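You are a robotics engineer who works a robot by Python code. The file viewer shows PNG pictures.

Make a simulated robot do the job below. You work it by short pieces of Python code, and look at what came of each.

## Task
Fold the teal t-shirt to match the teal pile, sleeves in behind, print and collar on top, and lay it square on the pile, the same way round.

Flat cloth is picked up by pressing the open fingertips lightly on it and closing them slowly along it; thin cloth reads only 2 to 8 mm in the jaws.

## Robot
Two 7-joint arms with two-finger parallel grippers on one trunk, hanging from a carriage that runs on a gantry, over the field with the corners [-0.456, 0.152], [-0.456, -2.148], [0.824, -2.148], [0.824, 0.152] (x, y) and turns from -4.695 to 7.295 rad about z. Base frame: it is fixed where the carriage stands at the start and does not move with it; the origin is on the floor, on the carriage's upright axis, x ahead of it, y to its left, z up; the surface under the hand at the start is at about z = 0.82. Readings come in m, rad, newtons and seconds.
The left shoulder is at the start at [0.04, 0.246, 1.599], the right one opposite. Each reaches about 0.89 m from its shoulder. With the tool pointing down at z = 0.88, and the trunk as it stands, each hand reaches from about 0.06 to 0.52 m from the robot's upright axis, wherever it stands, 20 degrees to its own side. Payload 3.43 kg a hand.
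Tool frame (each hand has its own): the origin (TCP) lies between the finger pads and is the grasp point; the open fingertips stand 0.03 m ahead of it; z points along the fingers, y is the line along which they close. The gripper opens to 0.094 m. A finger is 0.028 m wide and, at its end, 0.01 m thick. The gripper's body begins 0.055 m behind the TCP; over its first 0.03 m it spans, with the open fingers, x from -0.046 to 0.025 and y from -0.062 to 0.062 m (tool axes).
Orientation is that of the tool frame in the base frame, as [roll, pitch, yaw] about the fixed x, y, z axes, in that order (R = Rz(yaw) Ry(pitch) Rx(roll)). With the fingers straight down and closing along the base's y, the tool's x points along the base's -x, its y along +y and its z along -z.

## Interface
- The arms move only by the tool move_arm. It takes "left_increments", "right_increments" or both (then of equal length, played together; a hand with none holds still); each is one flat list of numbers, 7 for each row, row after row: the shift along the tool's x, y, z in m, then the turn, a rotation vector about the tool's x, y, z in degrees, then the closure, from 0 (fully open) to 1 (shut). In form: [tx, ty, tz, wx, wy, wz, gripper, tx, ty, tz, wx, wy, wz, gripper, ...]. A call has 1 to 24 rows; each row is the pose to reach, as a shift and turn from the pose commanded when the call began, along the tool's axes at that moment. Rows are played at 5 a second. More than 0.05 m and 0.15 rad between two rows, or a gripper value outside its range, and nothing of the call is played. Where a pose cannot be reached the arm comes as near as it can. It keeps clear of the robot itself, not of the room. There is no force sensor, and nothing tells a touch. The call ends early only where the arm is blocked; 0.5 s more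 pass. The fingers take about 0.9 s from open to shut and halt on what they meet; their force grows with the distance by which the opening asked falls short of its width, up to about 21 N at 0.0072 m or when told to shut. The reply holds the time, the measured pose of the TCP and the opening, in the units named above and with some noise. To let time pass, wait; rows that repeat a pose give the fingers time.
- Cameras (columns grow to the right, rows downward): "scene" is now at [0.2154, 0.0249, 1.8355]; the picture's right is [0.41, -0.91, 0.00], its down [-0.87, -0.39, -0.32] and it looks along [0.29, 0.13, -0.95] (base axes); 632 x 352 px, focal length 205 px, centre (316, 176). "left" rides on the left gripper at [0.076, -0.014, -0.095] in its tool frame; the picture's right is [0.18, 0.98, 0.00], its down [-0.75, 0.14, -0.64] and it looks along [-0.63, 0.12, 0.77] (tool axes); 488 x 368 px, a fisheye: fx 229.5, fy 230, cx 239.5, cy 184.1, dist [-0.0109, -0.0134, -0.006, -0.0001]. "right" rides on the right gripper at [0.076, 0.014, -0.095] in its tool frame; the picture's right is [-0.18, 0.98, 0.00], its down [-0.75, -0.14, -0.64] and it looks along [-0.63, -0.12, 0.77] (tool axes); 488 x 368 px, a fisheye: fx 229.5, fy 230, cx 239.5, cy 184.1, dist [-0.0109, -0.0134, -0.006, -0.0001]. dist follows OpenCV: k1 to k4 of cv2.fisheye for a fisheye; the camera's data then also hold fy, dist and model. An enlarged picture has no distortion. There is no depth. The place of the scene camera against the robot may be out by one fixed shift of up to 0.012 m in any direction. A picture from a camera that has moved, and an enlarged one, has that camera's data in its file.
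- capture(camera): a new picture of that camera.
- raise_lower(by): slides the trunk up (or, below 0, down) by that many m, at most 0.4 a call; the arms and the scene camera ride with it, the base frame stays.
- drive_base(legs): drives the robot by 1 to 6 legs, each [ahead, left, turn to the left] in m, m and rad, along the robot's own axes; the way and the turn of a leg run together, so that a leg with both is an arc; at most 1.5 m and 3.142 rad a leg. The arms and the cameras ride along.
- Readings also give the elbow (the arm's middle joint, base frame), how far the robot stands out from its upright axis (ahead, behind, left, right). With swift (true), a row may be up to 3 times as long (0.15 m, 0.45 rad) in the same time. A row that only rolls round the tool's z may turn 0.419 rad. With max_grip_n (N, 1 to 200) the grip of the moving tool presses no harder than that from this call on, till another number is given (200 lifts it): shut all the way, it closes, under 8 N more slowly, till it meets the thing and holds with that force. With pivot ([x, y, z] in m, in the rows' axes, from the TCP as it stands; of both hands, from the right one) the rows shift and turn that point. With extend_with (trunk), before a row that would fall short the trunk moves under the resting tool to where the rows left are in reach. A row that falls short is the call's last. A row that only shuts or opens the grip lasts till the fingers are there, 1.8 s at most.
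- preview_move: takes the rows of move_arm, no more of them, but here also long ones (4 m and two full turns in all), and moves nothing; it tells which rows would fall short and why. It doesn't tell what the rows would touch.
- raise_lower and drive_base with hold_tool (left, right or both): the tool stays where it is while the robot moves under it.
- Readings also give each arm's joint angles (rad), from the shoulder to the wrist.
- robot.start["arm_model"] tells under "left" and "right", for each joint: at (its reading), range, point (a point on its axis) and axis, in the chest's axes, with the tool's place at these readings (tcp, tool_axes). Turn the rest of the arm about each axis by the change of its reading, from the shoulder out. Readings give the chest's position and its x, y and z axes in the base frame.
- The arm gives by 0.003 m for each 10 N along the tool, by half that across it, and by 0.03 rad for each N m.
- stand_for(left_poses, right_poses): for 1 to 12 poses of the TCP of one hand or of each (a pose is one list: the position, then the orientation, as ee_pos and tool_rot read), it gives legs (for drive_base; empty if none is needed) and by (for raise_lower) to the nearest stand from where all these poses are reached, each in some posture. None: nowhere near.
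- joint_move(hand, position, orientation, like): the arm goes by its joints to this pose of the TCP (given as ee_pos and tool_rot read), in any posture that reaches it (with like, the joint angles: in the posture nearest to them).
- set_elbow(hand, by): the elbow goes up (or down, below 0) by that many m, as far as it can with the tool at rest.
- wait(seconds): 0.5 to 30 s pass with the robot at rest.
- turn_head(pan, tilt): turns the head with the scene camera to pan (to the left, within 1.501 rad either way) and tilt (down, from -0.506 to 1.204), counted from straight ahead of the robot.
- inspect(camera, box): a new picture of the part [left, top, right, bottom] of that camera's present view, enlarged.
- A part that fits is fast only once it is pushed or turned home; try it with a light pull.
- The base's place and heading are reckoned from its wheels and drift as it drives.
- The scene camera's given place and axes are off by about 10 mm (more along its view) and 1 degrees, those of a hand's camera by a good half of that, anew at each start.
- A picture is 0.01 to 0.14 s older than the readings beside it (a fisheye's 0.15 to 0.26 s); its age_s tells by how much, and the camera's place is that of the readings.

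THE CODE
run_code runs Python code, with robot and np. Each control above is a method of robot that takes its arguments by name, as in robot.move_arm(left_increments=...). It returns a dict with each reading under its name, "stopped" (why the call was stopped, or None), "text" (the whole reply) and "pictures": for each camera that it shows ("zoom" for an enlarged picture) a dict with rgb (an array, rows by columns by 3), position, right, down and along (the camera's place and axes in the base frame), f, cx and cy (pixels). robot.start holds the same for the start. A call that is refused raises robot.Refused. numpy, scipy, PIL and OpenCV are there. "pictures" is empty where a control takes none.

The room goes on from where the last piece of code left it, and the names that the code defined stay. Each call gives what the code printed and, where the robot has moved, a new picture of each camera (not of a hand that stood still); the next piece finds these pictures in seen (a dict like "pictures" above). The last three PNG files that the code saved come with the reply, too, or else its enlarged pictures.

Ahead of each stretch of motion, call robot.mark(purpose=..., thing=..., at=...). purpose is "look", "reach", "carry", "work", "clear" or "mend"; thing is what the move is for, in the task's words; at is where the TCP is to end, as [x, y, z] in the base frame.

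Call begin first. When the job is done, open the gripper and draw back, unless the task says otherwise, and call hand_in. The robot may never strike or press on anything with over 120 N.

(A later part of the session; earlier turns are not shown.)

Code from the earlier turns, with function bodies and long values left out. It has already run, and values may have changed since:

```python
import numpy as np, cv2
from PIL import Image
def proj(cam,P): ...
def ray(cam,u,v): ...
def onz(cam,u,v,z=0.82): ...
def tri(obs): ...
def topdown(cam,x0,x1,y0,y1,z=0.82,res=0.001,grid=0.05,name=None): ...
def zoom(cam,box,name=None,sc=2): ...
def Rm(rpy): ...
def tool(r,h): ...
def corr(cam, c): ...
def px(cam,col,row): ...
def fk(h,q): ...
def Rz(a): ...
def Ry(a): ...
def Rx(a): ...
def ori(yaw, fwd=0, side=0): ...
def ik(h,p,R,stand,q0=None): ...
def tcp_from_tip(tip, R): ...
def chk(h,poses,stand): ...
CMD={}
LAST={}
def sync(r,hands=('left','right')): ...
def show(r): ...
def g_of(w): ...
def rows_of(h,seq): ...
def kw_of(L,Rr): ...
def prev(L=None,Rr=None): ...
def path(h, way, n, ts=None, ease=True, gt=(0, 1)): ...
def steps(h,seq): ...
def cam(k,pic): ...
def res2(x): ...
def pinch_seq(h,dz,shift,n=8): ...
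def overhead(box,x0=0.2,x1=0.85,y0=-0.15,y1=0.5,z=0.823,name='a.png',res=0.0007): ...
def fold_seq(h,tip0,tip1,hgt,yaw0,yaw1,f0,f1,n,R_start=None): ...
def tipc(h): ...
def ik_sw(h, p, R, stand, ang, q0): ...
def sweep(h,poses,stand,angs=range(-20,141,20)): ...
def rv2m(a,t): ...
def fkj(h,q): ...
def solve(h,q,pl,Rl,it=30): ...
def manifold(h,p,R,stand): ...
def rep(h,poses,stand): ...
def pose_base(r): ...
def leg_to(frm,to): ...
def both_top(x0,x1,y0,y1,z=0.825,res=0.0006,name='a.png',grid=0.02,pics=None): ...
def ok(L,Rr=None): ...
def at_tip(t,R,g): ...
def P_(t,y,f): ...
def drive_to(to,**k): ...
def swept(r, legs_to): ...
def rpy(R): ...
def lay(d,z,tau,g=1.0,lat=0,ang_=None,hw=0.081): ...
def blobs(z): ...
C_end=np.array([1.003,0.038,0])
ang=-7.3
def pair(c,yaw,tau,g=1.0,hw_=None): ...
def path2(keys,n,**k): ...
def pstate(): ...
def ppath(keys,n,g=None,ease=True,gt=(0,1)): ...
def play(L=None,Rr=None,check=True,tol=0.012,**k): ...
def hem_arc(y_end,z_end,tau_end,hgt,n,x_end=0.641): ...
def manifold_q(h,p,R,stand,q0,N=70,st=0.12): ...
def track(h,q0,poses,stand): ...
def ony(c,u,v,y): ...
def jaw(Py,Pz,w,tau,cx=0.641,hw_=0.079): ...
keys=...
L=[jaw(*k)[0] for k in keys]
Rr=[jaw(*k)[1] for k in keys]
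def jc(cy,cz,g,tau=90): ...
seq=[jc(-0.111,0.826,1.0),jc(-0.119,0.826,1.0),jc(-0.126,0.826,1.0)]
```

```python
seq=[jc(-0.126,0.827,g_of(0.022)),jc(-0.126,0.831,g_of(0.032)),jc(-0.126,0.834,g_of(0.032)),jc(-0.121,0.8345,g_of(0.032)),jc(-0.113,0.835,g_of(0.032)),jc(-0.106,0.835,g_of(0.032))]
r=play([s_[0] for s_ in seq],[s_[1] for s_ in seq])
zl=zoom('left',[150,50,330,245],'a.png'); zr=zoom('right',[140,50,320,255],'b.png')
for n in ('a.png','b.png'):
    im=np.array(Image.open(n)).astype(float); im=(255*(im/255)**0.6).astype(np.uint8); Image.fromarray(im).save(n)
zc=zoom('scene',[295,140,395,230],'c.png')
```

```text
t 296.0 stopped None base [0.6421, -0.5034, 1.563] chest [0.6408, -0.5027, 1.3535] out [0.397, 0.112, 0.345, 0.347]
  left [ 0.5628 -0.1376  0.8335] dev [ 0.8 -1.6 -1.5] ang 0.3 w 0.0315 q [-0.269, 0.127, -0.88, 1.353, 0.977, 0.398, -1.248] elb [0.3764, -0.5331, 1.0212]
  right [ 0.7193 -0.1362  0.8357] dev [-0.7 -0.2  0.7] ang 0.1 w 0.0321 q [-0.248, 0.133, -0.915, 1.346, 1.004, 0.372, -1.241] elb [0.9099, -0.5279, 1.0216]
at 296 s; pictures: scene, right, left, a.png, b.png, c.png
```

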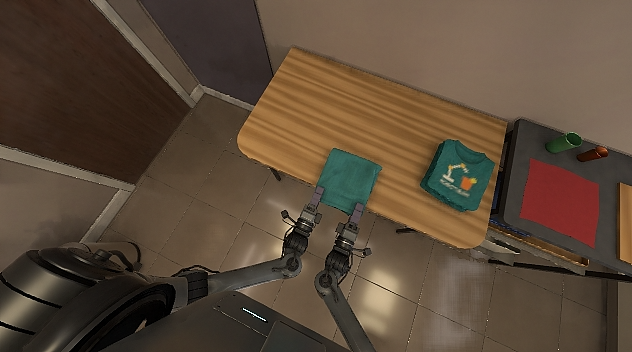

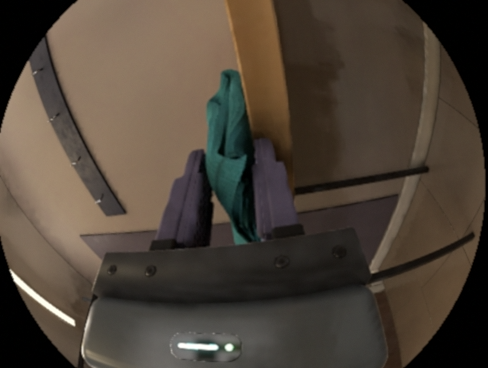

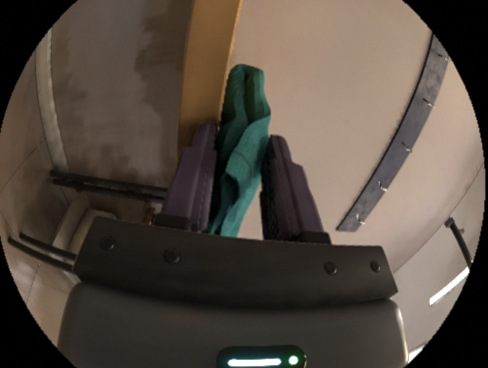

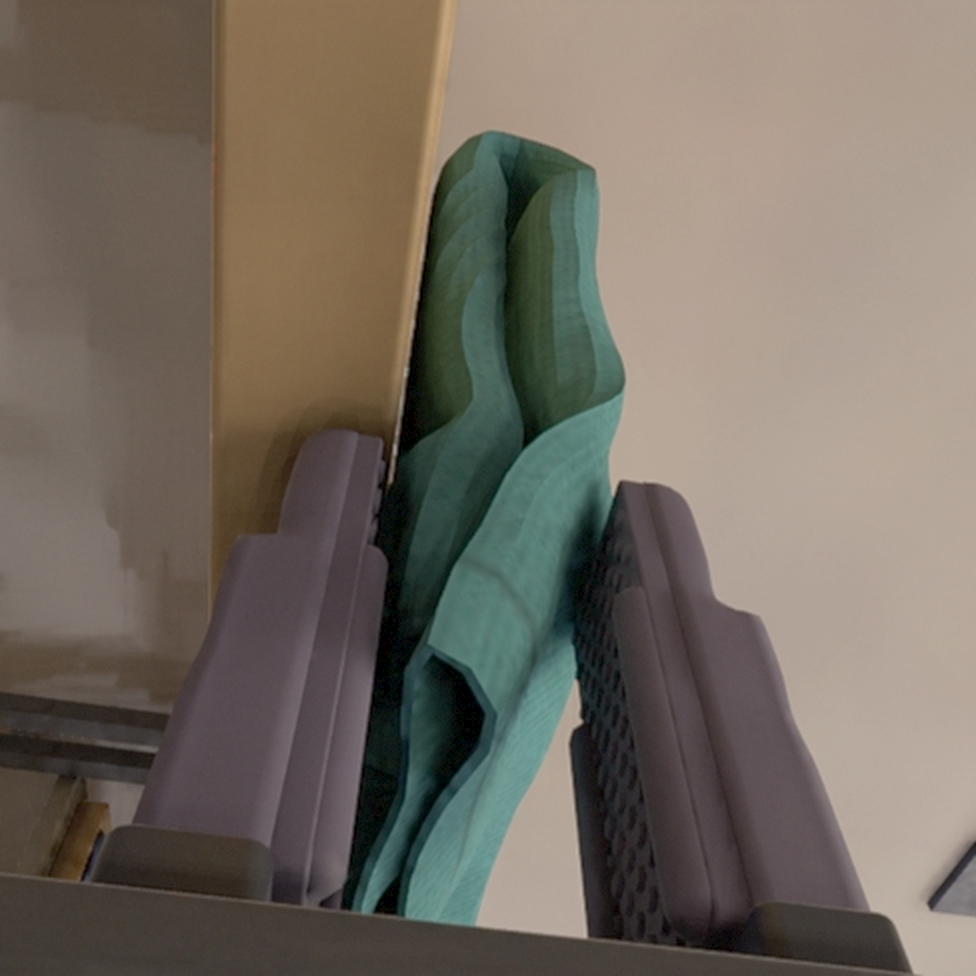

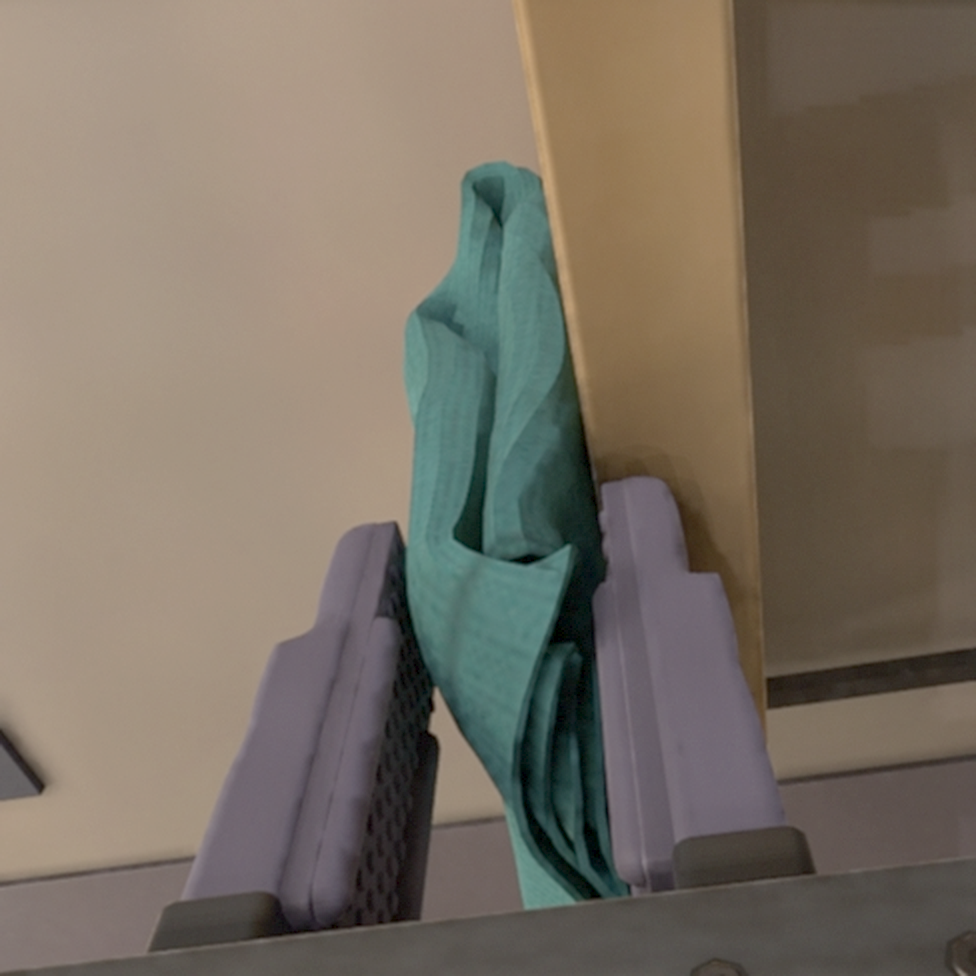

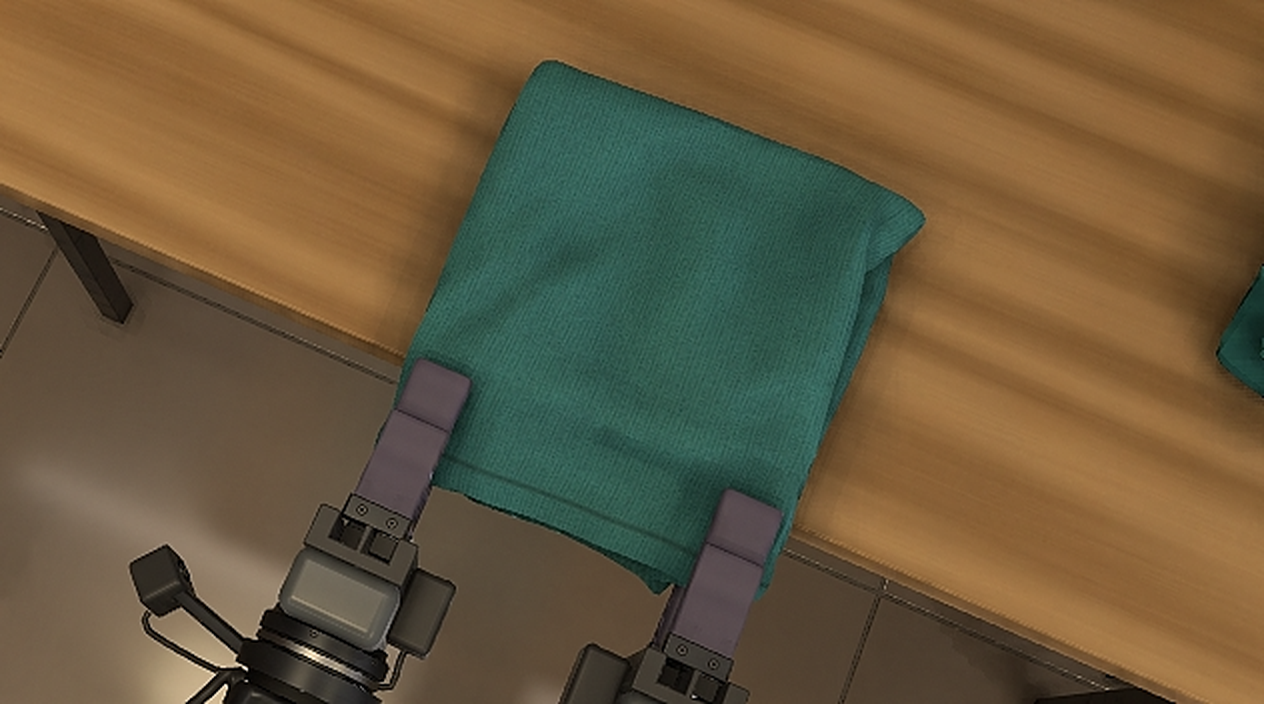

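```python
seq=[jc(-0.110,0.834,g_of(0.032)),jc(-0.112,0.832,g_of(0.022)),jc(-0.112,0.829,g_of(0.012)),jc(-0.112,0.827,1.0),jc(-0.112,0.827,1.0),jc(-0.112,0.827,1.0)]
r=play([s_[0] for s_ in seq],[s_[1] for s_ in seq])
zc=zoom('scene',[295,170,375,230],'c.png')
zc=zoom('scene',[290,120,520,260]); topdown(cam('scene',zc),0.5,0.8,-0.2,0.14,z=0.832,res=0.0004,name='a.png',grid=0.02)
zc=zoom('scene',[405,125,510,225]); topdown(cam('scene',zc),0.86,1.2,-0.02,0.34,z=0.872,res=0.0004,name='b.png',grid=0.02)
print(C_end,ang)
```

```text
t 297.8 stopped None base [0.6421, -0.5034, 1.563] chest [0.6407, -0.5026, 1.3535] out [0.391, 0.114, 0.341, 0.343]
  left [ 0.5617 -0.143   0.8256] dev [-0.3 -1.  -1.4] ang 0.4 w 0.0079 q [-0.272, 0.113, -0.873, 1.314, 0.981, 0.428, -1.227] elb [0.379, -0.5344, 1.023]
  right [ 0.718  -0.1426  0.8272] dev [-2.  -0.6  0.2] ang 0.1 w 0.0088 q [-0.255, 0.119, -0.911, 1.311, 1.009, 0.4, -1.222] elb [0.9022, -0.5322, 1.0202]
[1.003 0.038 0.   ] -7.3
at 298 s; pictures: scene, right, left, c.png, a.png, b.png
```

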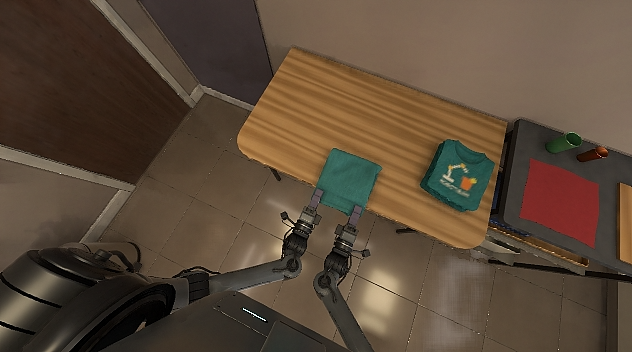

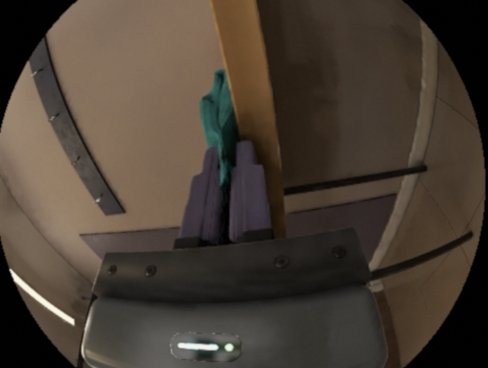

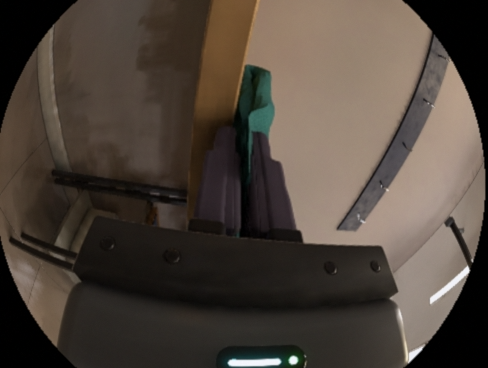

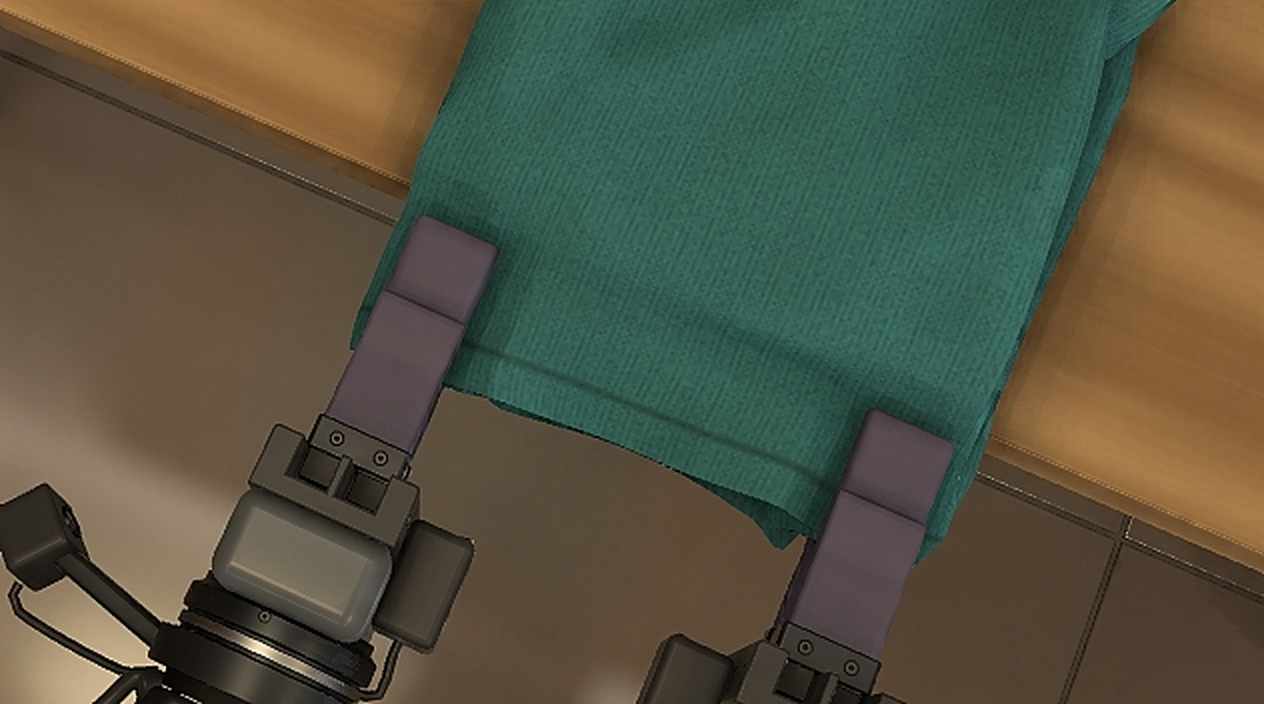

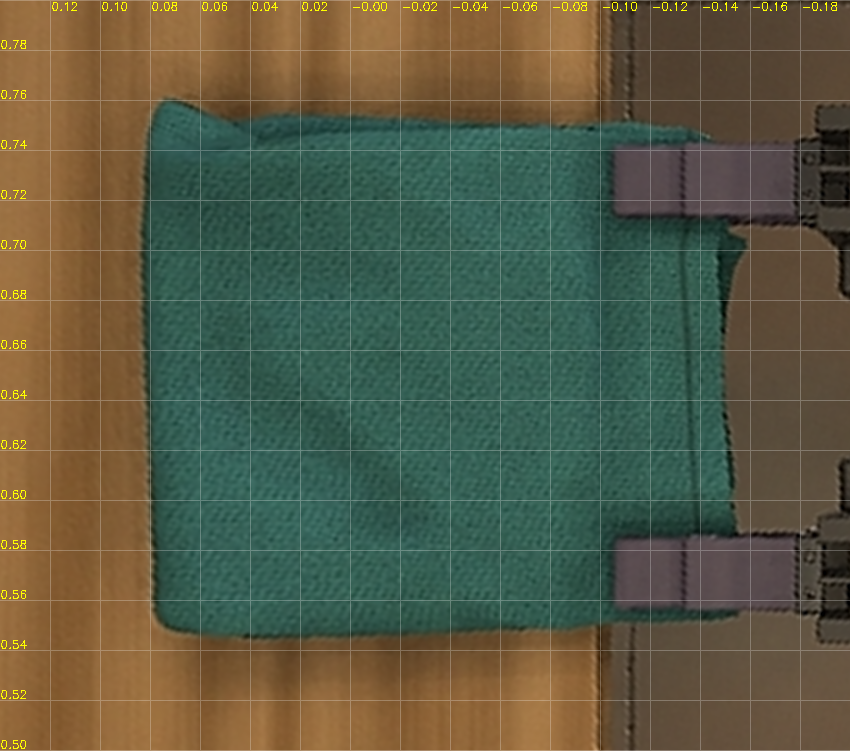

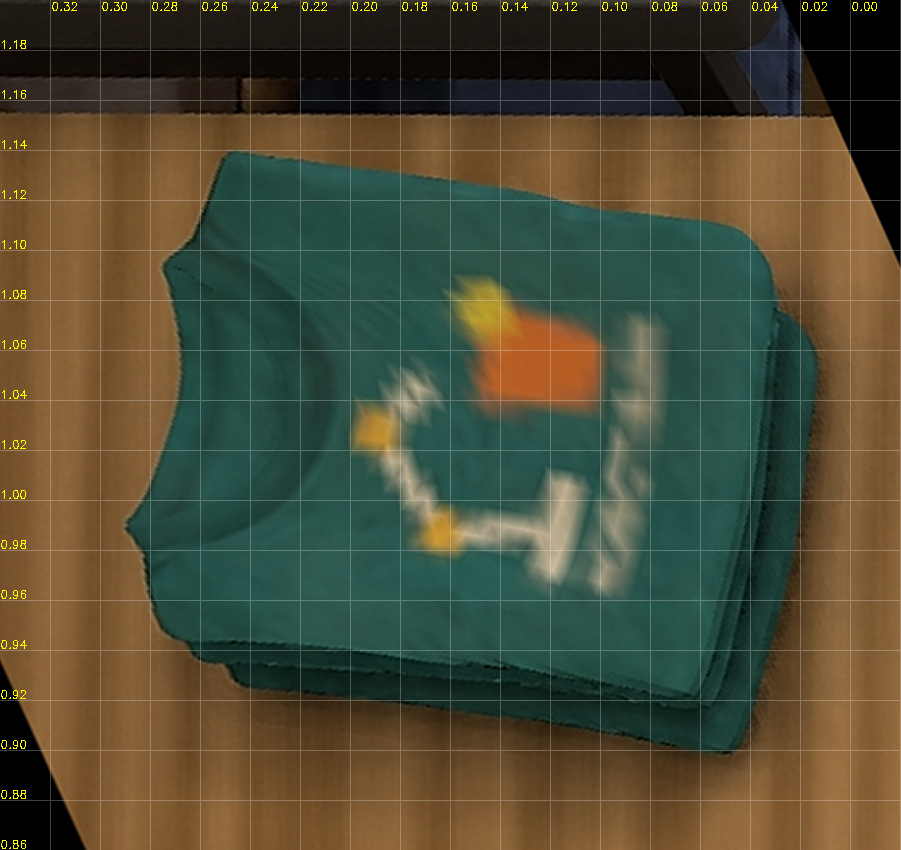

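```python
def lay_keys(tend):
    return [(-0.01,1.05,8),(0.05,1.0,0),(0.10,0.955,tend*0.4),(0.145,0.915,tend*0.75),(0.187,0.892,tend),(0.235,0.94,tend)]
def best_on(h,p,R,stand,seeds):
    best=None; ymax=-9
    for q0 in seeds:
        M=[m for m in manifold_q(h,p,R,stand,q0,N=14,st=0.25) if m[1]>0]
        if M:
            b=max(M,key=lambda m:m[1]); ymax=max(ymax,max(m[2][3,1] for m in M))
            if best is None or b[1]>best[1]: best=b
            break
    return best,ymax
seeds=[[0.4,0,-0.4,1.0,-0.8,-1.35,-0.4],[0.3,0.1,-0.8,1.3,0,-1.4,-0.8]]
import itertools,time
t0=time.time()
for y0,hd,cz in itertools.product((-0.16,-0.08,0.0),(60,72,83),(1.48,1.56)):
    stn=(0.815,y0,hd,cz); row=[]
    for j,h in enumerate(('left','right')):
        ms=[];ym=-9
        for k in (lay_keys(-25)[i] for i in (0,2,4,5)):
            p,R,_=lay(*k,hw=0.079)[j]; b,ymx=best_on(h,p,R,stn,seeds); ms.append(-1 if b is None else b[1]); ym=max(ym,ymx)
        row.append(' '.join('%.2f'%m for m in ms)+' ey %.2f'%ym)
    print(stn,row)
print(time.time()-t0)
```

```text
(0.815, -0.16, 60, 1.48) ['0.01 0.15 0.18 0.07 ey 0.12', '0.14 0.10 0.20 0.13 ey 0.06']
(0.815, -0.16, 60, 1.56) ['0.25 0.33 0.34 0.34 ey 0.22', '0.36 0.32 -1.00 -1.00 ey -0.13']
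(0.815, -0.16, 72, 1.48) ['0.02 0.16 0.18 0.17 ey 0.20', '0.04 0.09 0.17 0.20 ey 0.09']
(0.815, -0.16, 72, 1.56) ['0.25 0.32 0.09 0.10 ey 0.22', '0.26 0.31 0.34 0.30 ey 0.09']
(0.815, -0.16, 83, 1.48) ['0.04 0.17 -1.00 -1.00 ey 0.03', '-1.00 0.09 0.09 0.01 ey -0.00']
(0.815, -0.16, 83, 1.56) ['0.26 0.25 -1.00 -1.00 ey 0.18', '0.19 0.32 0.47 0.40 ey 0.13']
(0.815, -0.08, 60, 1.48) ['-1.00 0.18 0.16 0.04 ey 0.14', '-1.00 0.09 0.11 0.04 ey 0.02']
(0.815, -0.08, 60, 1.56) ['0.21 0.38 0.40 0.19 ey 0.32', '0.21 0.31 0.30 0.25 ey 0.11']
(0.815, -0.08, 72, 1.48) ['-1.00 0.17 0.12 0.09 ey 0.13', '-1.00 0.11 0.07 -1.00 ey -0.03']
(0.815, -0.08, 72, 1.56) ['0.22 0.33 0.18 0.17 ey 0.24', '0.14 0.33 0.37 0.26 ey 0.16']
(0.815, -0.08, 83, 1.48) ['0.01 0.17 0.04 -1.00 ey 0.20', '-1.00 0.15 0.05 -1.00 ey -0.04']
(0.815, -0.08, 83, 1.56) ['0.23 0.27 -1.00 -1.00 ey 0.25', '0.07 0.37 0.29 0.16 ey 0.06']
(0.815, 0.0, 60, 1.48) ['-1.00 0.22 0.19 0.05 ey 0.23', '-1.00 0.13 0.05 -1.00 ey -0.03']
(0.815, 0.0, 60, 1.56) ['0.17 0.44 0.46 0.17 ey 0.38', '0.10 0.35 0.33 0.18 ey 0.15']
(0.815, 0.0, 72, 1.48) ['-1.00 0.19 0.17 0.06 ey 0.19', '-1.00 0.19 0.05 -1.00 ey -0.03']
(0.815, 0.0, 72, 1.56) ['0.18 0.39 0.28 0.21 ey 0.34', '0.05 0.40 0.28 0.14 ey 0.06']
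(0.815, 0.0, 83, 1.48) ['-1.00 0.18 0.09 0.07 ey 0.16', '-1.00 0.24 0.06 -1.00 ey -0.02']
(0.815, 0.0, 83, 1.56) ['0.20 0.35 0.08 0.04 ey 0.31', '0.07 0.45 0.28 0.14 ey 0.06']
4.0770862102508545
at 298 s; pictures: none, as the robot has not moved
```

```python
def rel(pose,stn,cur):
    p,R,g=pose; A=Rz(cur[2]-stn[2])
    return (A@(np.array(p)-[stn[0],stn[1],stn[3]])+[cur[0],cur[1],cur[3]],A@R,g)
cur=pose_base(LAST['r'])
def try_stand(stn,tend=-30,t0=25,z0=1.10,d0=-0.04):
    ks=[(d0,z0,t0),(-0.005,1.05,12),(0.05,1.0,0),(0.10,0.955,tend*0.4),(0.145,0.915,tend*0.75),(0.187,0.892,tend),(0.235,0.94,tend)]
    Q=[[rel(lay(*k,hw=0.079)[j],stn,cur) for k in ks] for j in (0,1)]
    out=[]
    for j,h in enumerate(('left','right')):
        out.append(path(h,[Q[j][0]],10)+Q[j][1:])
    return robot.preview_move(**kw_of(*out))['text']
for stn in itertools.product((0.815,),(-0.2,-0.14,-0.08),(56,64,72),(1.57,1.62)):
    t=try_stand(stn); print(stn,t[:230].replace('\n',' | '))
```

```text
(0.815, -0.2, 56, 1.57) left hand would fall short: row 8, 9, 10, 11, 12, 13, 14, 15, 16 (row 8: the arm would meet the robot's body; short by 0.018 m and 0.122 rad; another posture of the arm reaches the last pose; with extend_with the robot looks for a
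(0.815, -0.2, 56, 1.62) left hand would fall short: row 9, 10, 11, 12, 13, 15, 16 (row 9: the arm would meet the robot's body; short by 0.006 m and 0.052 rad; the last pose is in reach with the trunk moved by -0.15 m; with extend_with the robot looks for
(0.815, -0.2, 64, 1.57) left hand would fall short: row 8, 9, 10, 11, 12, 13, 14, 15, 16 (row 8: the arm would meet the robot's body; short by 0.019 m and 0.122 rad; the last pose is in reach with the trunk moved by -0.15 m; with extend_with the robot lo
(0.815, -0.2, 64, 1.62) left hand would fall short: row 9, 10, 11, 12, 15, 16 (row 9: the arm would meet the robot's body; short by 0.007 m and 0.052 rad; the last pose is in reach with the trunk moved by -0.2 m; with extend_with the robot looks for a pl
(0.815, -0.2, 72, 1.57) left hand would fall short: row 8, 9, 10, 11, 12, 13, 14, 15, 16 (row 8: the arm would meet the robot's body; short by 0.019 m and 0.105 rad; the last pose is in reach with the trunk moved by -0.2 m; with extend_with the robot loo
(0.815, -0.2, 72, 1.62) left hand would fall short: row 9, 10, 11, 12, 13, 14, 15, 16 (row 9: the arm would meet the robot's body; short by 0.007 m and 0.035 rad; the last pose is in reach with the trunk moved by -0.25 m; with extend_with the robot looks
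(0.815, -0.14, 56, 1.57) left hand would fall short: row 7, 8, 9, 10, 11, 12, 13, 14, 15 (row 7: the arm would meet the robot's body; short by 0.009 m and 0.052 rad; another posture of the arm reaches the last pose; with extend_with the robot looks for a 
(0.815, -0.14, 56, 1.62) left hand would fall short: row 8, 9, 10, 11, 12, 13 (row 8: the arm would meet the robot's body; short by 0.01 m and 0.052 rad; another posture of the arm reaches the last pose; with extend_with the robot looks for a place from w
(0.815, -0.14, 64, 1.57) left hand would fall short: row 8, 9, 10, 11, 12, 13, 14, 15, 16 (row 8: the arm would meet the robot's body; short by 0.016 m and 0.07 rad; another posture of the arm reaches the last pose; with extend_with the robot looks for a 
(0.815, -0.14, 64, 1.62) left hand would fall short: row 9, 10, 11, 12, 13, 15, 16 (row 9: the arm would meet the robot's body; short by 0.019 m and 0.087 rad; the last pose is in reach with the trunk moved by -0.15 m; with extend_with the robot looks for
(0.815, -0.14, 72, 1.57) left hand would fall short: row 8, 9, 10, 11, 12, 13, 14, 15, 16 (row 8: the arm would meet the robot's body; short by 0.009 m and 0.035 rad; the last pose is in reach with the trunk moved by -0.15 m; with extend_with the robot lo
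(0.815, -0.14, 72, 1.62) left hand would fall short: row 9, 10, 11, 12, 13, 14, 15, 16 (row 9: the arm would meet the robot's body; short by 0.011 m and 0.052 rad; the last pose is in reach with the trunk moved by -0.2 m; with extend_with the robot looks 
(0.815, -0.08, 56, 1.57) left hand would fall short: row 7, 8, 9, 10, 11, 12, 13, 14, 15, 16 (row 7: the arm would meet the robot's body; short by 0.009 m and 0.035 rad; another posture of the arm reaches the last pose; with extend_with the robot looks fo
(0.815, -0.08, 56, 1.62) left hand would fall short: row 8, 9, 10, 11, 12, 13 (row 8: the arm would meet the robot's body; short by 0.018 m and 0.087 rad; another posture of the arm reaches the last pose; with extend_with the robot looks for a place from 
(0.815, -0.08, 64, 1.57) left hand would fall short: row 8, 9, 10, 11, 12, 13, 14, 15, 16 (row 8: the arm would meet the robot's body; short by 0.032 m and 0.122 rad; another posture of the arm reaches the last pose; with extend_with the robot looks for a
(0.815, -0.08, 64, 1.62) left hand would fall short: row 8, 9, 10, 11, 12, 13 (row 8: the arm would meet the robot's body; short by 0.009 m and 0.035 rad; another posture of the arm reaches the last pose; with extend_with the robot looks for a place from 
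(0.815, -0.08, 72, 1.57) left hand would fall short: row 8, 9, 10, 11, 12, 13, 14, 15, 16 (row 8: the arm would meet the robot's body; short by 0.021 m and 0.07 rad; another posture of the arm reaches the last pose; with extend_with the robot looks for a 
(0.815, -0.08, 72, 1.62) left hand would fall short: row 9, 10, 11, 12, 13, 14, 15, 16 (row 9: the arm would meet the robot's body; short by 0.026 m and 0.087 rad; the last pose is in reach with the trunk moved by -0.1 m; with extend_with the robot looks
at 298 s; pictures: scene
```

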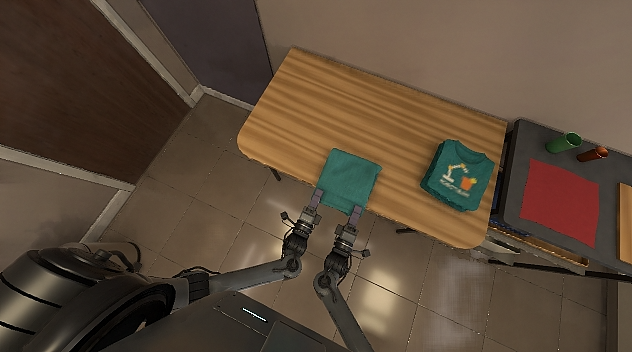

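```python
def try2(stn,mid,tend=-30,t0=5,z0=1.09,d0=-0.04,short=True):
    ks=[(d0,z0,t0),(-0.005,1.05,min(t0,5)),(0.05,1.0,-3),(0.10,0.955,tend*0.4),(0.145,0.915,tend*0.75),(0.187,0.892,tend),(0.235,0.94,tend)]
    Q=[[rel(lay(*k,hw=0.079)[j],stn,cur) for k in ks] for j in (0,1)]
    out=[]
    for j,h in enumerate(('left','right')):
        m=pair([cur[0]+mid[0],cur[1]+mid[1],cur[3]+mid[2]],mid[3],mid[4],1,0.079)[j]
        out.append(path(h,[m],8)+Q[j])
    t=robot.preview_move(**kw_of(*out))['text']
    return ' | '.join(l.split(';')[0].replace(' hand would fall short','') for l in t.split('\n'))
for mid in ((0,0.42,-0.56,0,5),(0,0.46,-0.55,0,10),(0,0.36,-0.6,0,0)):
    print(mid)
    for stn in itertools.product((0.815,),(-0.18,-0.12),(58,68),(1.56,1.61)):
        print('  ',stn,try2(stn,mid)[:260])
```

```text
(0, 0.42, -0.56, 0, 5)
   (0.815, -0.18, 58, 1.56) left: row 9, 10, 13, 14, 15 (row 9: the arm would meet the robot's body | right: row 14, 15 (row 14: the arm is stretched
   (0.815, -0.18, 58, 1.61) left: row 13, 14, 15 (row 13: the arm would meet the robot's body | right: row 13, 14, 15 (row 13: the arm is stretched
   (0.815, -0.18, 68, 1.56) left: row 9, 10, 13, 14, 15 (row 9: the arm would meet the robot's body | right: row 14, 15 (row 14: the arm is stretched
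   (0.815, -0.18, 68, 1.61) left: row 9, 14, 15 (row 9: the arm would meet the robot's body | right: row 14, 15 (row 14: the arm is stretched
   (0.815, -0.12, 58, 1.56) left: row 9, 10, 13, 14, 15 (row 9: the arm would meet the robot's body | right: row 14, 15 (row 14: the arm is stretched
   (0.815, -0.12, 58, 1.61) left: row 13 (row 13: the arm would meet the robot's body | right: row 14, 15 (row 14: the arm is stretched
   (0.815, -0.12, 68, 1.56) left: row 9, 10, 13, 14, 15 (row 9: the arm would meet the robot's body
   (0.815, -0.12, 68, 1.61) left: row 9, 14, 15 (row 9: the arm would meet the robot's body | right: row 14, 15 (row 14: the arm is stretched
(0, 0.46, -0.55, 0, 10)
   (0.815, -0.18, 58, 1.56) left: row 9, 10, 13, 14, 15 (row 9: the arm would meet the robot's body | right: row 14, 15 (row 14: the arm is stretched
   (0.815, -0.18, 58, 1.61) left: row 13, 14, 15 (row 13: the arm would meet the robot's body | right: row 13, 14, 15 (row 13: the arm is stretched
   (0.815, -0.18, 68, 1.56) left: row 9, 10, 13, 14, 15 (row 9: the arm would meet the robot's body | right: row 14, 15 (row 14: the arm is stretched
   (0.815, -0.18, 68, 1.61) left: row 12, 14, 15 (row 12: the arm would meet the robot's body | right: row 14, 15 (row 14: the arm is stretched
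   (0.815, -0.12, 58, 1.56) left: row 9, 10, 13, 14, 15 (row 9: the arm would meet the robot's body | right: row 14, 15 (row 14: the arm is stretched
   (0.815, -0.12, 58, 1.61) left: row 13 (row 13: the arm would meet the robot's body | right: row 14, 15 (row 14: the arm is stretched
   (0.815, -0.12, 68, 1.56) left: row 9, 10, 13, 14, 15 (row 9: the arm would meet the robot's body
   (0.815, -0.12, 68, 1.61) left: row 9, 14, 15 (row 9: the arm would meet the robot's body | right: row 14, 15 (row 14: the arm is stretched
(0, 0.36, -0.6, 0, 0)
   (0.815, -0.18, 58, 1.56) left: row 9, 10, 13, 14, 15 (row 9: the arm would meet the robot's body | right: row 14, 15 (row 14: the arm is stretched
   (0.815, -0.18, 58, 1.61) left: row 13, 14, 15 (row 13: the arm would meet the robot's body | right: row 13, 14, 15 (row 13: the arm is stretched
   (0.815, -0.18, 68, 1.56) left: row 9, 10, 13, 14, 15 (row 9: the arm would meet the robot's body | right: row 14, 15 (row 14: the arm is stretched
   (0.815, -0.18, 68, 1.61) left: row 9, 14, 15 (row 9: the arm would meet the robot's body | right: row 14, 15 (row 14: the arm is stretched
   (0.815, -0.12, 58, 1.56) left: row 9, 10, 13, 14, 15 (row 9: the arm would meet the robot's body | right: row 14, 15 (row 14: the arm is stretched
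   (0.815, -0.12, 58, 1.61) left: row 9 (row 9: the arm would meet the robot's body | right: row 14, 15 (row 14: the arm is stretched
   (0.815, -0.12, 68, 1.56) left: row 9, 10, 13, 14, 15 (row 9: the arm would meet the robot's body
   (0.815, -0.12, 68, 1.61) left: row 9, 14, 15 (row 9: the arm would meet the robot's body | right: row 14, 15 (row 14: the arm is stretched
at 298 s; pictures: scene
```

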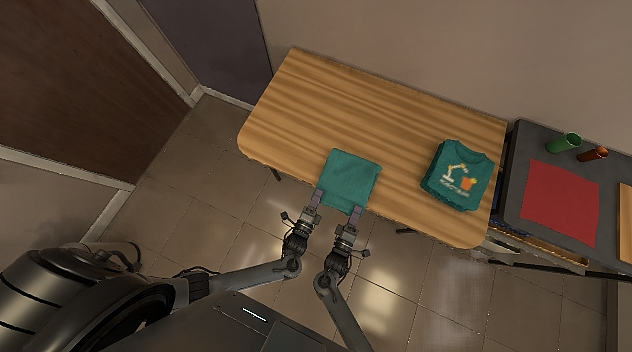

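```python
import re
good=[]
t0=time.time()
for tend in (-30,-20):
  for stn in itertools.product((0.815,),(-0.14,-0.08,-0.02),(44,52,60,68),(1.56,1.60,1.64)):
    t=try2(stn,(0,0.40,-0.57,10,5),tend=tend)
    s_=re.sub(r'\(row \d+: ','(',t).replace("the arm would meet the robot's body",'body').replace('the arm is ','')
    if 'every row' in t: good.append((tend,stn))
    if tend==-30 or 'every row' in t: print(tend,stn[1:],s_[:110])
print(good,time.time()-t0)
```

```text
-30 (-0.14, 44, 1.56) left: row 9, 10 (body | right: row 13, 14, 15 (body
-30 (-0.14, 44, 1.6) left: row 9 (body | right: row 12, 13, 14, 15 (body
-30 (-0.14, 44, 1.64) left: row 13 (body | right: row 12, 13, 14, 15 (body
-30 (-0.14, 52, 1.56) left: row 9, 10, 13, 14, 15 (body | right: row 14, 15 (stretched
-30 (-0.14, 52, 1.6) left: row 9 (body | right: row 13, 14, 15 (stretched
-30 (-0.14, 52, 1.64) left: row 13, 14 (body | right: row 13, 14, 15 (body
-30 (-0.14, 60, 1.56) left: row 9, 10, 13, 14, 15 (body | right: row 14, 15 (stretched
-30 (-0.14, 60, 1.6) left: row 9 (body | right: row 14, 15 (stretched
-30 (-0.14, 60, 1.64) left: row 13, 14, 15 (body | right: row 13, 14, 15 (stretched
-30 (-0.14, 68, 1.56) left: row 9, 10, 13, 14, 15 (body | right: row 14, 15 (stretched
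-30 (-0.14, 68, 1.6) left: row 9, 14, 15 (body | right: row 14, 15 (stretched
-30 (-0.14, 68, 1.64) left: row 12, 14, 15 (body | right: row 14, 15 (stretched
-30 (-0.08, 44, 1.56) left: row 9, 10, 13, 14 (body | right: row 13, 14, 15 (body
-30 (-0.08, 44, 1.6) left: row 9 (body | right: row 13, 14, 15 (body
-30 (-0.08, 44, 1.64) left: row 13 (body | right: row 13, 14, 15 (body
-30 (-0.08, 52, 1.56) left: row 9, 10, 13, 14, 15 (body | right: row 14, 15 (stretched
-30 (-0.08, 52, 1.6) left: row 9 (body | right: row 14, 15 (stretched
-30 (-0.08, 52, 1.64) left: row 13 (body | right: row 14, 15 (stretched
-30 (-0.08, 60, 1.56) left: row 9, 10, 13, 14, 15 (body
-30 (-0.08, 60, 1.6) left: row 9 (body | right: row 14, 15 (stretched
-30 (-0.08, 60, 1.64) left: row 13 (body | right: row 14, 15 (stretched
-30 (-0.08, 68, 1.56) left: row 9, 10, 13, 14, 15 (body
-30 (-0.08, 68, 1.6) left: row 9 (body
-30 (-0.08, 68, 1.64) left: row 13, 14, 15 (body | right: row 14, 15 (stretched
-30 (-0.02, 44, 1.56) left: row 9, 13, 14, 15 (body | right: row 14, 15 (body
-30 (-0.02, 44, 1.6) left: row 9 (body | right: row 14, 15 (body
-30 (-0.02, 44, 1.64) left: row 13 (body | right: row 13, 14, 15 (body
-30 (-0.02, 52, 1.56) left: row 9, 13, 14, 15 (body | right: row 14 (body
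-30 (-0.02, 52, 1.6) left: row 9 (body
-30 (-0.02, 52, 1.64) left: row 13 (body | right: row 14, 15 (body
-30 (-0.02, 60, 1.56) left: row 9, 10, 13, 14, 15 (body | right: row 9 (joint 4 at its end (1 is at the shoulder)
-30 (-0.02, 60, 1.6) left: row 9 (body
-30 (-0.02, 60, 1.64) left: row 13 (body | right: row 14 (stretched
-30 (-0.02, 68, 1.56) left: row 9, 10, 13, 14, 15 (body | right: row 9 (joint 4 at its end (1 is at the shoulder)
-30 (-0.02, 68, 1.6) left: row 9 (body
-30 (-0.02, 68, 1.64) left: row 13, 14, 15 (body
-20 (-0.02, 52, 1.64) every row is in reach
[(-20, (0.815, -0.02, 52, 1.64))] 135.15880036354065
at 298 s; pictures: scene
```

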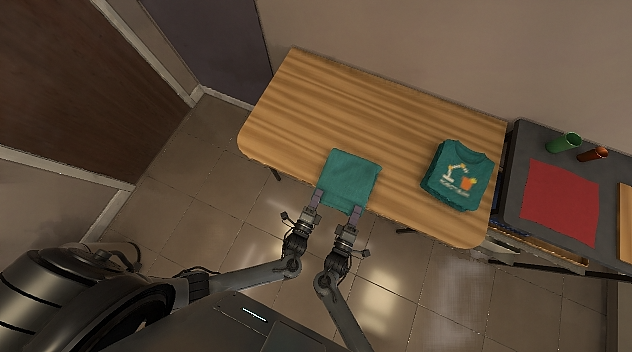

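```python
for stn in [(0.815,-0.05,64,1.60),(0.815,-0.05,60,1.61),(0.815,-0.05,68,1.60),(0.80,-0.06,64,1.60),(0.815,-0.03,62,1.60),(0.815,-0.075,66,1.60),(0.815,-0.05,64,1.615)]:
    t=try2(stn,(0,0.40,-0.57,10,5),tend=-28,z0=1.052,d0=-0.03)
    print(stn,t[:160])
stn=(0.815,-0.05,64,1.60)
for k in lay_keys(-28):
    p,R,_=lay(*k,hw=0.079)[0]
    M=[m for m in manifold_q('left',p,R,stn,seeds[1],N=40,st=0.15) if m[1]>0]
    if M: m=max(M,key=lambda m:m[2][3,1]); print(k,'max elbow',m[2][3].round(2))
```

```text
(0.815, -0.05, 64, 1.6) left: row 13 (row 13: the arm would meet the robot's body
(0.815, -0.05, 60, 1.61) left: row 13 (row 13: the arm would meet the robot's body
(0.815, -0.05, 68, 1.6) left: row 13 (row 13: the arm would meet the robot's body
(0.8, -0.06, 64, 1.6) left: row 13 (row 13: the arm would meet the robot's body
(0.815, -0.03, 62, 1.6) left: row 13 (row 13: the arm would meet the robot's body
(0.815, -0.075, 66, 1.6) left: row 13 (row 13: the arm would meet the robot's body
(0.815, -0.05, 64, 1.615) left: row 13 (row 13: the arm would meet the robot's body
(-0.01, 1.05, 8) max elbow [0.69 0.2  1.29]
(0.05, 1.0, 0) max elbow [0.8  0.32 1.43]
(0.1, 0.955, -11.200000000000001) max elbow [0.78 0.34 1.43]
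(0.145, 0.915, -21.0) max elbow [0.78 0.33 1.42]
(0.187, 0.892, -28) max elbow [0.79 0.25 1.36]
(0.235, 0.94, -28) max elbow [0.79 0.28 1.38]
at 298 s; pictures: scene
```

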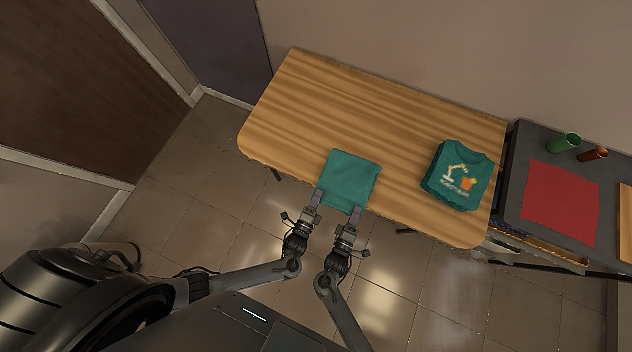

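```python
robot.mark(purpose='carry',thing='teal t-shirt',at=[1.026,0.223,0.92])
r=robot.raise_lower(by=0.247); sync(r); show(r); cur=pose_base(r); print(cur,pstate())
zc=zoom('scene',[270,130,420,280],'a.png')
stn=(0.815,-0.05,64,1.60)
tg=[rel(lay(-0.03,1.052,5,hw=0.079)[j],stn,cur) for j in (0,1)]
c=(tg[0][0]+tg[1][0])/2+tg[0][1]@[0,0,0.03]; print(c)
L,Rr=ppath([[cur[0]+0.02,cur[1]+0.385,1.062,5,35,0.079],[c[0],c[1],c[2],-7.3+cur[2]-stn[2],5,0.079]],20)
print(steps('left',L)); prev(L,Rr)
```

```text
t 301.3 stopped None base [0.6421, -0.5034, 1.563] chest [0.6407, -0.5036, 1.5998] out [0.391, 0.113, 0.342, 0.344]
  left [ 0.561  -0.1422  1.0725] dev [0. 0. 0.] ang 0.0 w 0.0079 q [-0.271, 0.113, -0.874, 1.311, 0.983, 0.426, -1.223] elb [0.3768, -0.5334, 1.2688]
  right [ 0.7173 -0.1421  1.0738] dev [0. 0. 0.] ang 0.0 w 0.0088 q [-0.244, 0.124, -0.927, 1.302, 1.026, 0.389, -1.21] elb [0.9015, -0.5288, 1.2685]
[ 0.6407 -0.5036 89.7479  1.5998] [np.float64(0.6392187632450856), np.float64(-0.1121503364451052), np.float64(1.0731588895871846), np.float64(0.03688644243137247), np.float64(90.16022010984145), np.float64(0.07805125300752831)]
[ 0.7813 -0.3711  1.0518]
(np.float64(0.029603229313620843), 0.16347078193096282)
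left hand would fall short: row 18 (row 18: the arm would meet the robot's body; short by 0.018 m and 0.017 rad; no clear posture reaches the last pose from here; with extend_with the robot looks for a place from which the rows are in reach)
at 302 s; pictures: scene, right, left, a.png
```

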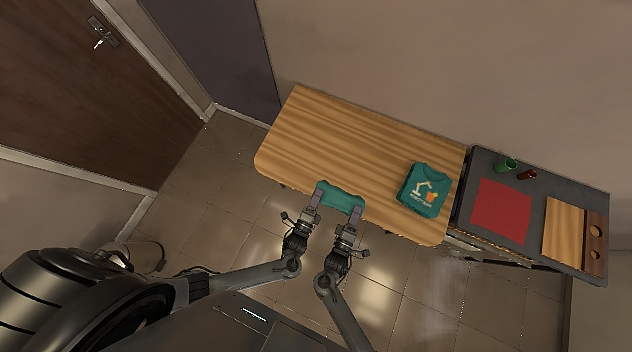

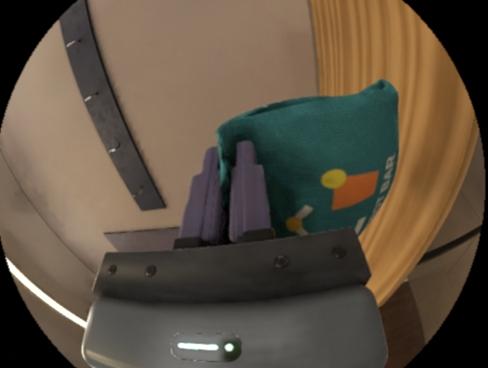

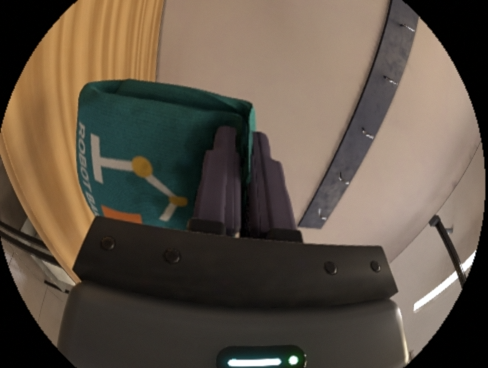

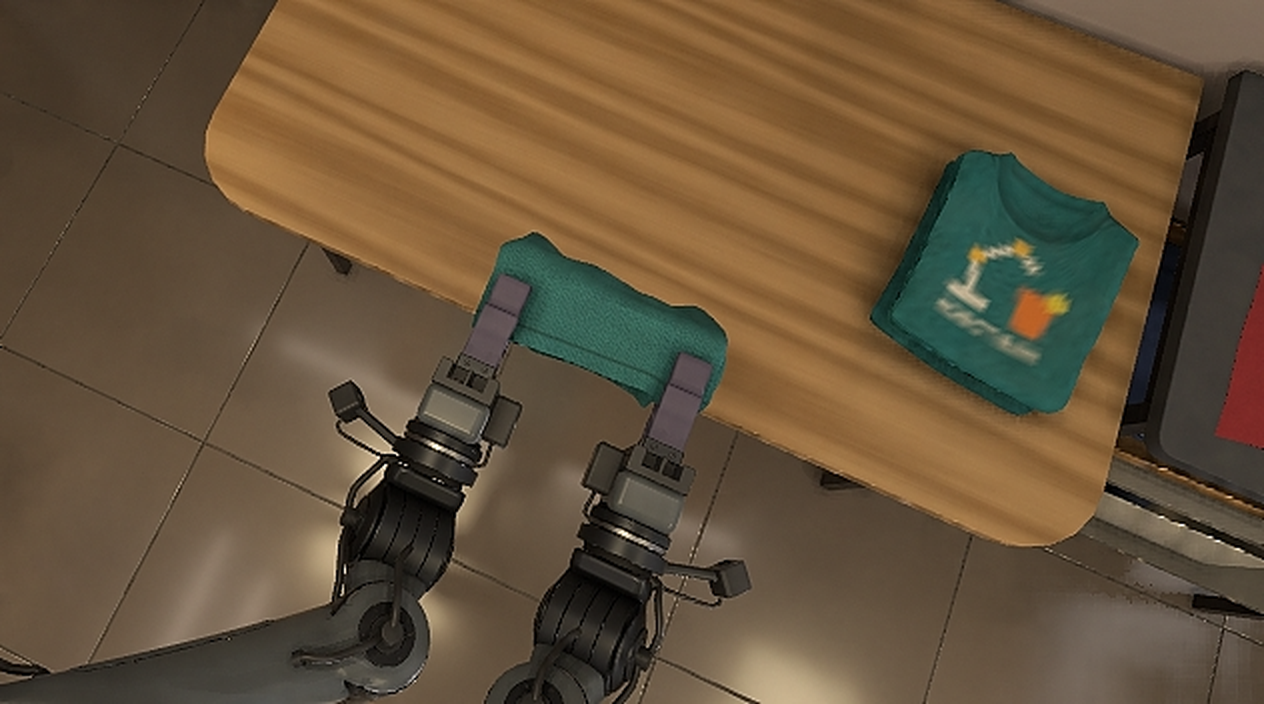

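```python
stA=(0.815,-0.20,62,1.60)
tg=[rel(lay(-0.045,1.055,8,hw=0.079)[j],stA,cur) for j in (0,1)]
c=(tg[0][0]+tg[1][0])/2+tg[0][1]@[0,0,0.03]; print(c)
for n in (16,):
    L,Rr=ppath([[cur[0]+0.02,cur[1]+0.36,1.065,8,45,0.079],[c[0],c[1],c[2],-7.3+cur[2]-stA[2],8,0.079]],n)
    print(steps('left',L)); prev(L,Rr)
def lay_pre(stn,keys,pre=None):
    Q=[(pre[j] if pre else [])+[rel(lay(*k,hw=0.079)[j],stn,cur) for k in keys] for j in (0,1)]
    t=robot.preview_move(**kw_of(*Q))['text']
    return ' | '.join(l.split(';')[0].replace(' hand would fall short','') for l in t.split('\n'))
def lk(te): return [(-0.005,1.045,5),(0.025,1.022,2),(0.05,1.0,-2),(0.075,0.978,te*0.25),(0.10,0.955,te*0.45),(0.145,0.915,te*0.78),(0.187,0.892,te),(0.225,0.93,te)]
pre=[L[1::2],Rr[1::2]]
for stn in [(0.815,-0.2,62,1.6),(0.815,-0.16,64,1.58),(0.815,-0.13,66,1.58),(0.815,-0.1,66,1.59)]:
    for te in (-28,-18): print(stn,te,lay_pre(stn,lk(te),pre)[:200])
```

```text
[ 0.712  -0.2476  1.0548]
(np.float64(0.015254694297653987), 0.13156498054189308)
left hand would fall short: row 11, 12, 13, 14, 15, 16 (row 11: the arm would meet the robot's body; short by 0.004 m and 0.035 rad; another posture of the arm reaches the last pose; with extend_with the robot looks for a place from which the rows are in reach)
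(0.815, -0.2, 62, 1.6) -28 left: row 6, 7, 8, 9, 10, 11, 12, 13, 14, 15, 16 (row 6: the arm would meet the robot's body | right: row 14, 15, 16 (row 14: the arm is stretched
(0.815, -0.2, 62, 1.6) -18 left: row 6, 7, 8, 9, 10, 11, 12, 13, 14 (row 6: the arm would meet the robot's body | right: row 15, 16 (row 15: the arm is stretched
(0.815, -0.16, 64, 1.58) -28 left: row 6, 7, 8, 9, 10, 11, 12, 13, 14, 15, 16 (row 6: the arm would meet the robot's body | right: row 15, 16 (row 15: the arm is stretched
(0.815, -0.16, 64, 1.58) -18 left: row 6, 7, 8, 9, 10, 11, 12, 13, 14, 15 (row 6: the arm would meet the robot's body | right: row 16 (row 16: the arm is stretched
(0.815, -0.13, 66, 1.58) -28 left: row 6, 7, 8, 9, 10, 11, 12, 13, 14, 15, 16 (row 6: the arm would meet the robot's body | right: row 15, 16 (row 15: the arm is stretched
(0.815, -0.13, 66, 1.58) -18 left: row 6, 7, 8, 9, 10, 11, 12, 13, 14, 15, 16 (row 6: the arm would meet the robot's body
(0.815, -0.1, 66, 1.59) -28 left: row 6, 7, 8, 9, 10, 11, 12, 13, 14, 15, 16 (row 6: the arm would meet the robot's body
(0.815, -0.1, 66, 1.59) -18 left: row 6, 7, 8, 9, 10, 11, 12, 13, 14, 15 (row 6: the arm would meet the robot's body
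at 302 s; pictures: scene
```

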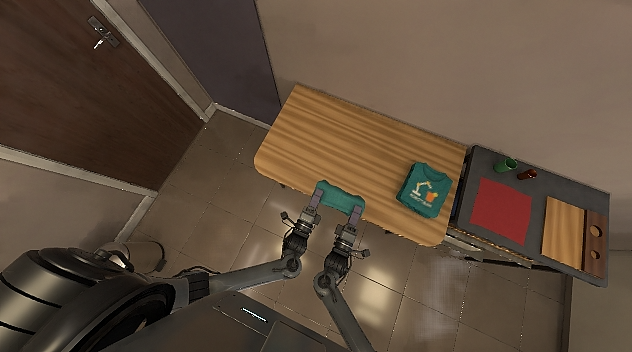

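```python
L,Rr=ppath([[cur[0]+0.0,cur[1]+0.40,1.056,12,4,0.079]],16)
print(steps('left',L)); prev(L,Rr)
r=play(L,Rr); cur=pose_base(r)
for stn in [(0.815,-0.13,66,1.58),(0.815,-0.1,66,1.59),(0.815,-0.06,64,1.60)]:
    for te in (-28,-18): print(stn,te,lay_pre(stn,[(-0.035,1.052,5)]+lk(te))[:200])
for h in ('left','right'):
    M=manifold_q(h,*CMD[h],tuple(cur),r[h+'_joint angles'],N=45)
    print(h,' '.join('%.2f,%.2f/%.1f/%.2f'%(m[2][3,0],m[2][3,2],m[0][4],m[1]) for m in M[::3]))
```

```text
(np.float64(0.002358579873368519), 0.12057293890561467)
every row is in reach
t 306.2 stopped None base [0.6421, -0.5034, 1.563] chest [0.6407, -0.5035, 1.5998] out [0.462, 0.094, 0.335, 0.315]
  left [ 0.5639 -0.1234  1.086 ] dev [ 0.  -1.3  0.1] ang 0.1 w 0.0076 q [0.15, 0.124, -0.878, 1.648, 1.246, -1.71, -1.726] elb [0.3782, -0.3926, 1.2682]
  right [ 0.7192 -0.0906  1.0855] dev [ 0.8 -1.4 -0.4] ang 0.2 w 0.0088 q [0.038, 0.028, -0.538, 1.672, 0.347, -1.623, -1.595] elb [0.8785, -0.4211, 1.2637]
(0.815, -0.13, 66, 1.58) -28 right: row 8, 9 (row 8: the arm is stretched
(0.815, -0.13, 66, 1.58) -18 every row is in reach
(0.815, -0.1, 66, 1.59) -28 every row is in reach
(0.815, -0.1, 66, 1.59) -18 every row is in reach
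(0.815, -0.06, 64, 1.6) -28 every row is in reach
(0.815, -0.06, 64, 1.6) -18 every row is in reach
left 0.38,1.27/1.5/-0.05 0.38,1.27/1.2/0.22 0.38,1.26/1.0/0.33 0.38,1.26/0.7/0.34 0.38,1.26/0.4/0.35 0.38,1.26/0.1/0.36 0.39,1.26/-0.2/0.36 0.40,1.26/-0.4/0.35 0.41,1.26/-0.7/0.34 0.42,1.26/-1.0/0.32 0.44,1.26/-1.3/0.18 0.46,1.27/-1.6/-0.09
right 0.86,1.28/1.5/-0.06 0.87,1.27/1.3/0.20 0.87,1.27/1.0/0.36 0.88,1.26/0.7/0.37 0.88,1.26/0.4/0.38 0.88,1.26/0.2/0.38 0.87,1.26/-0.1/0.38 0.87,1.26/-0.4/0.38 0.86,1.26/-0.7/0.35 0.85,1.27/-1.0/0.32 0.85,1.27/-1.2/0.24 0.84,1.27/-1.5/-0.03
at 306 s; pictures: scene, right, left
```

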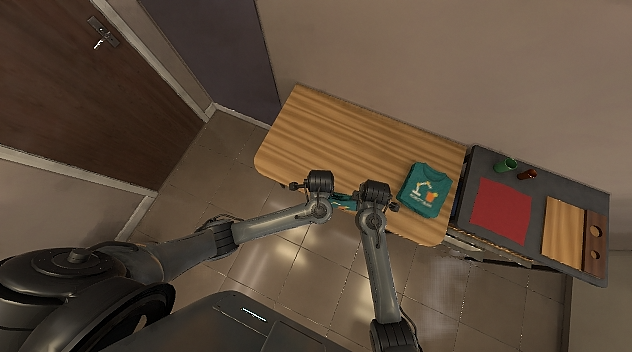

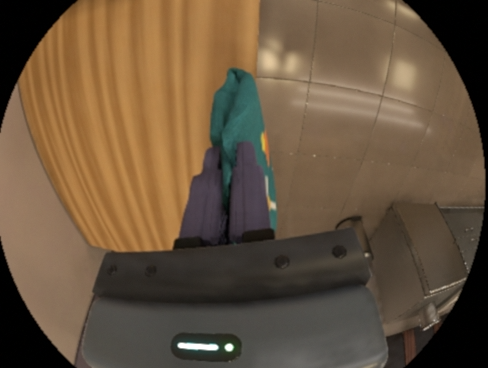

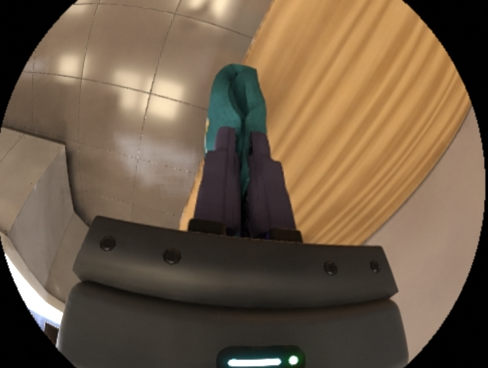

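```python
stn=(0.815,-0.085,66,1.60)
tg=[rel(lay(-0.045,1.052,5,hw=0.079)[j],stn,cur) for j in (0,1)]
c=(tg[0][0]+tg[1][0])/2+tg[0][1]@[0,0,0.03]; print(c)
L,Rr=ppath([[c[0],c[1],c[2],-7.3+cur[2]-stn[2],5,0.079]],14)
print(steps('left',L)); prev(L,Rr)
print(lay_pre(stn,lk(-26),[L,Rr]))
```

```text
[ 0.776  -0.3584  1.0518]
(np.float64(0.02674814485586404), 0.007214500030697199)
every row is in reach
every row is in reach
at 309 s; pictures: scene
```

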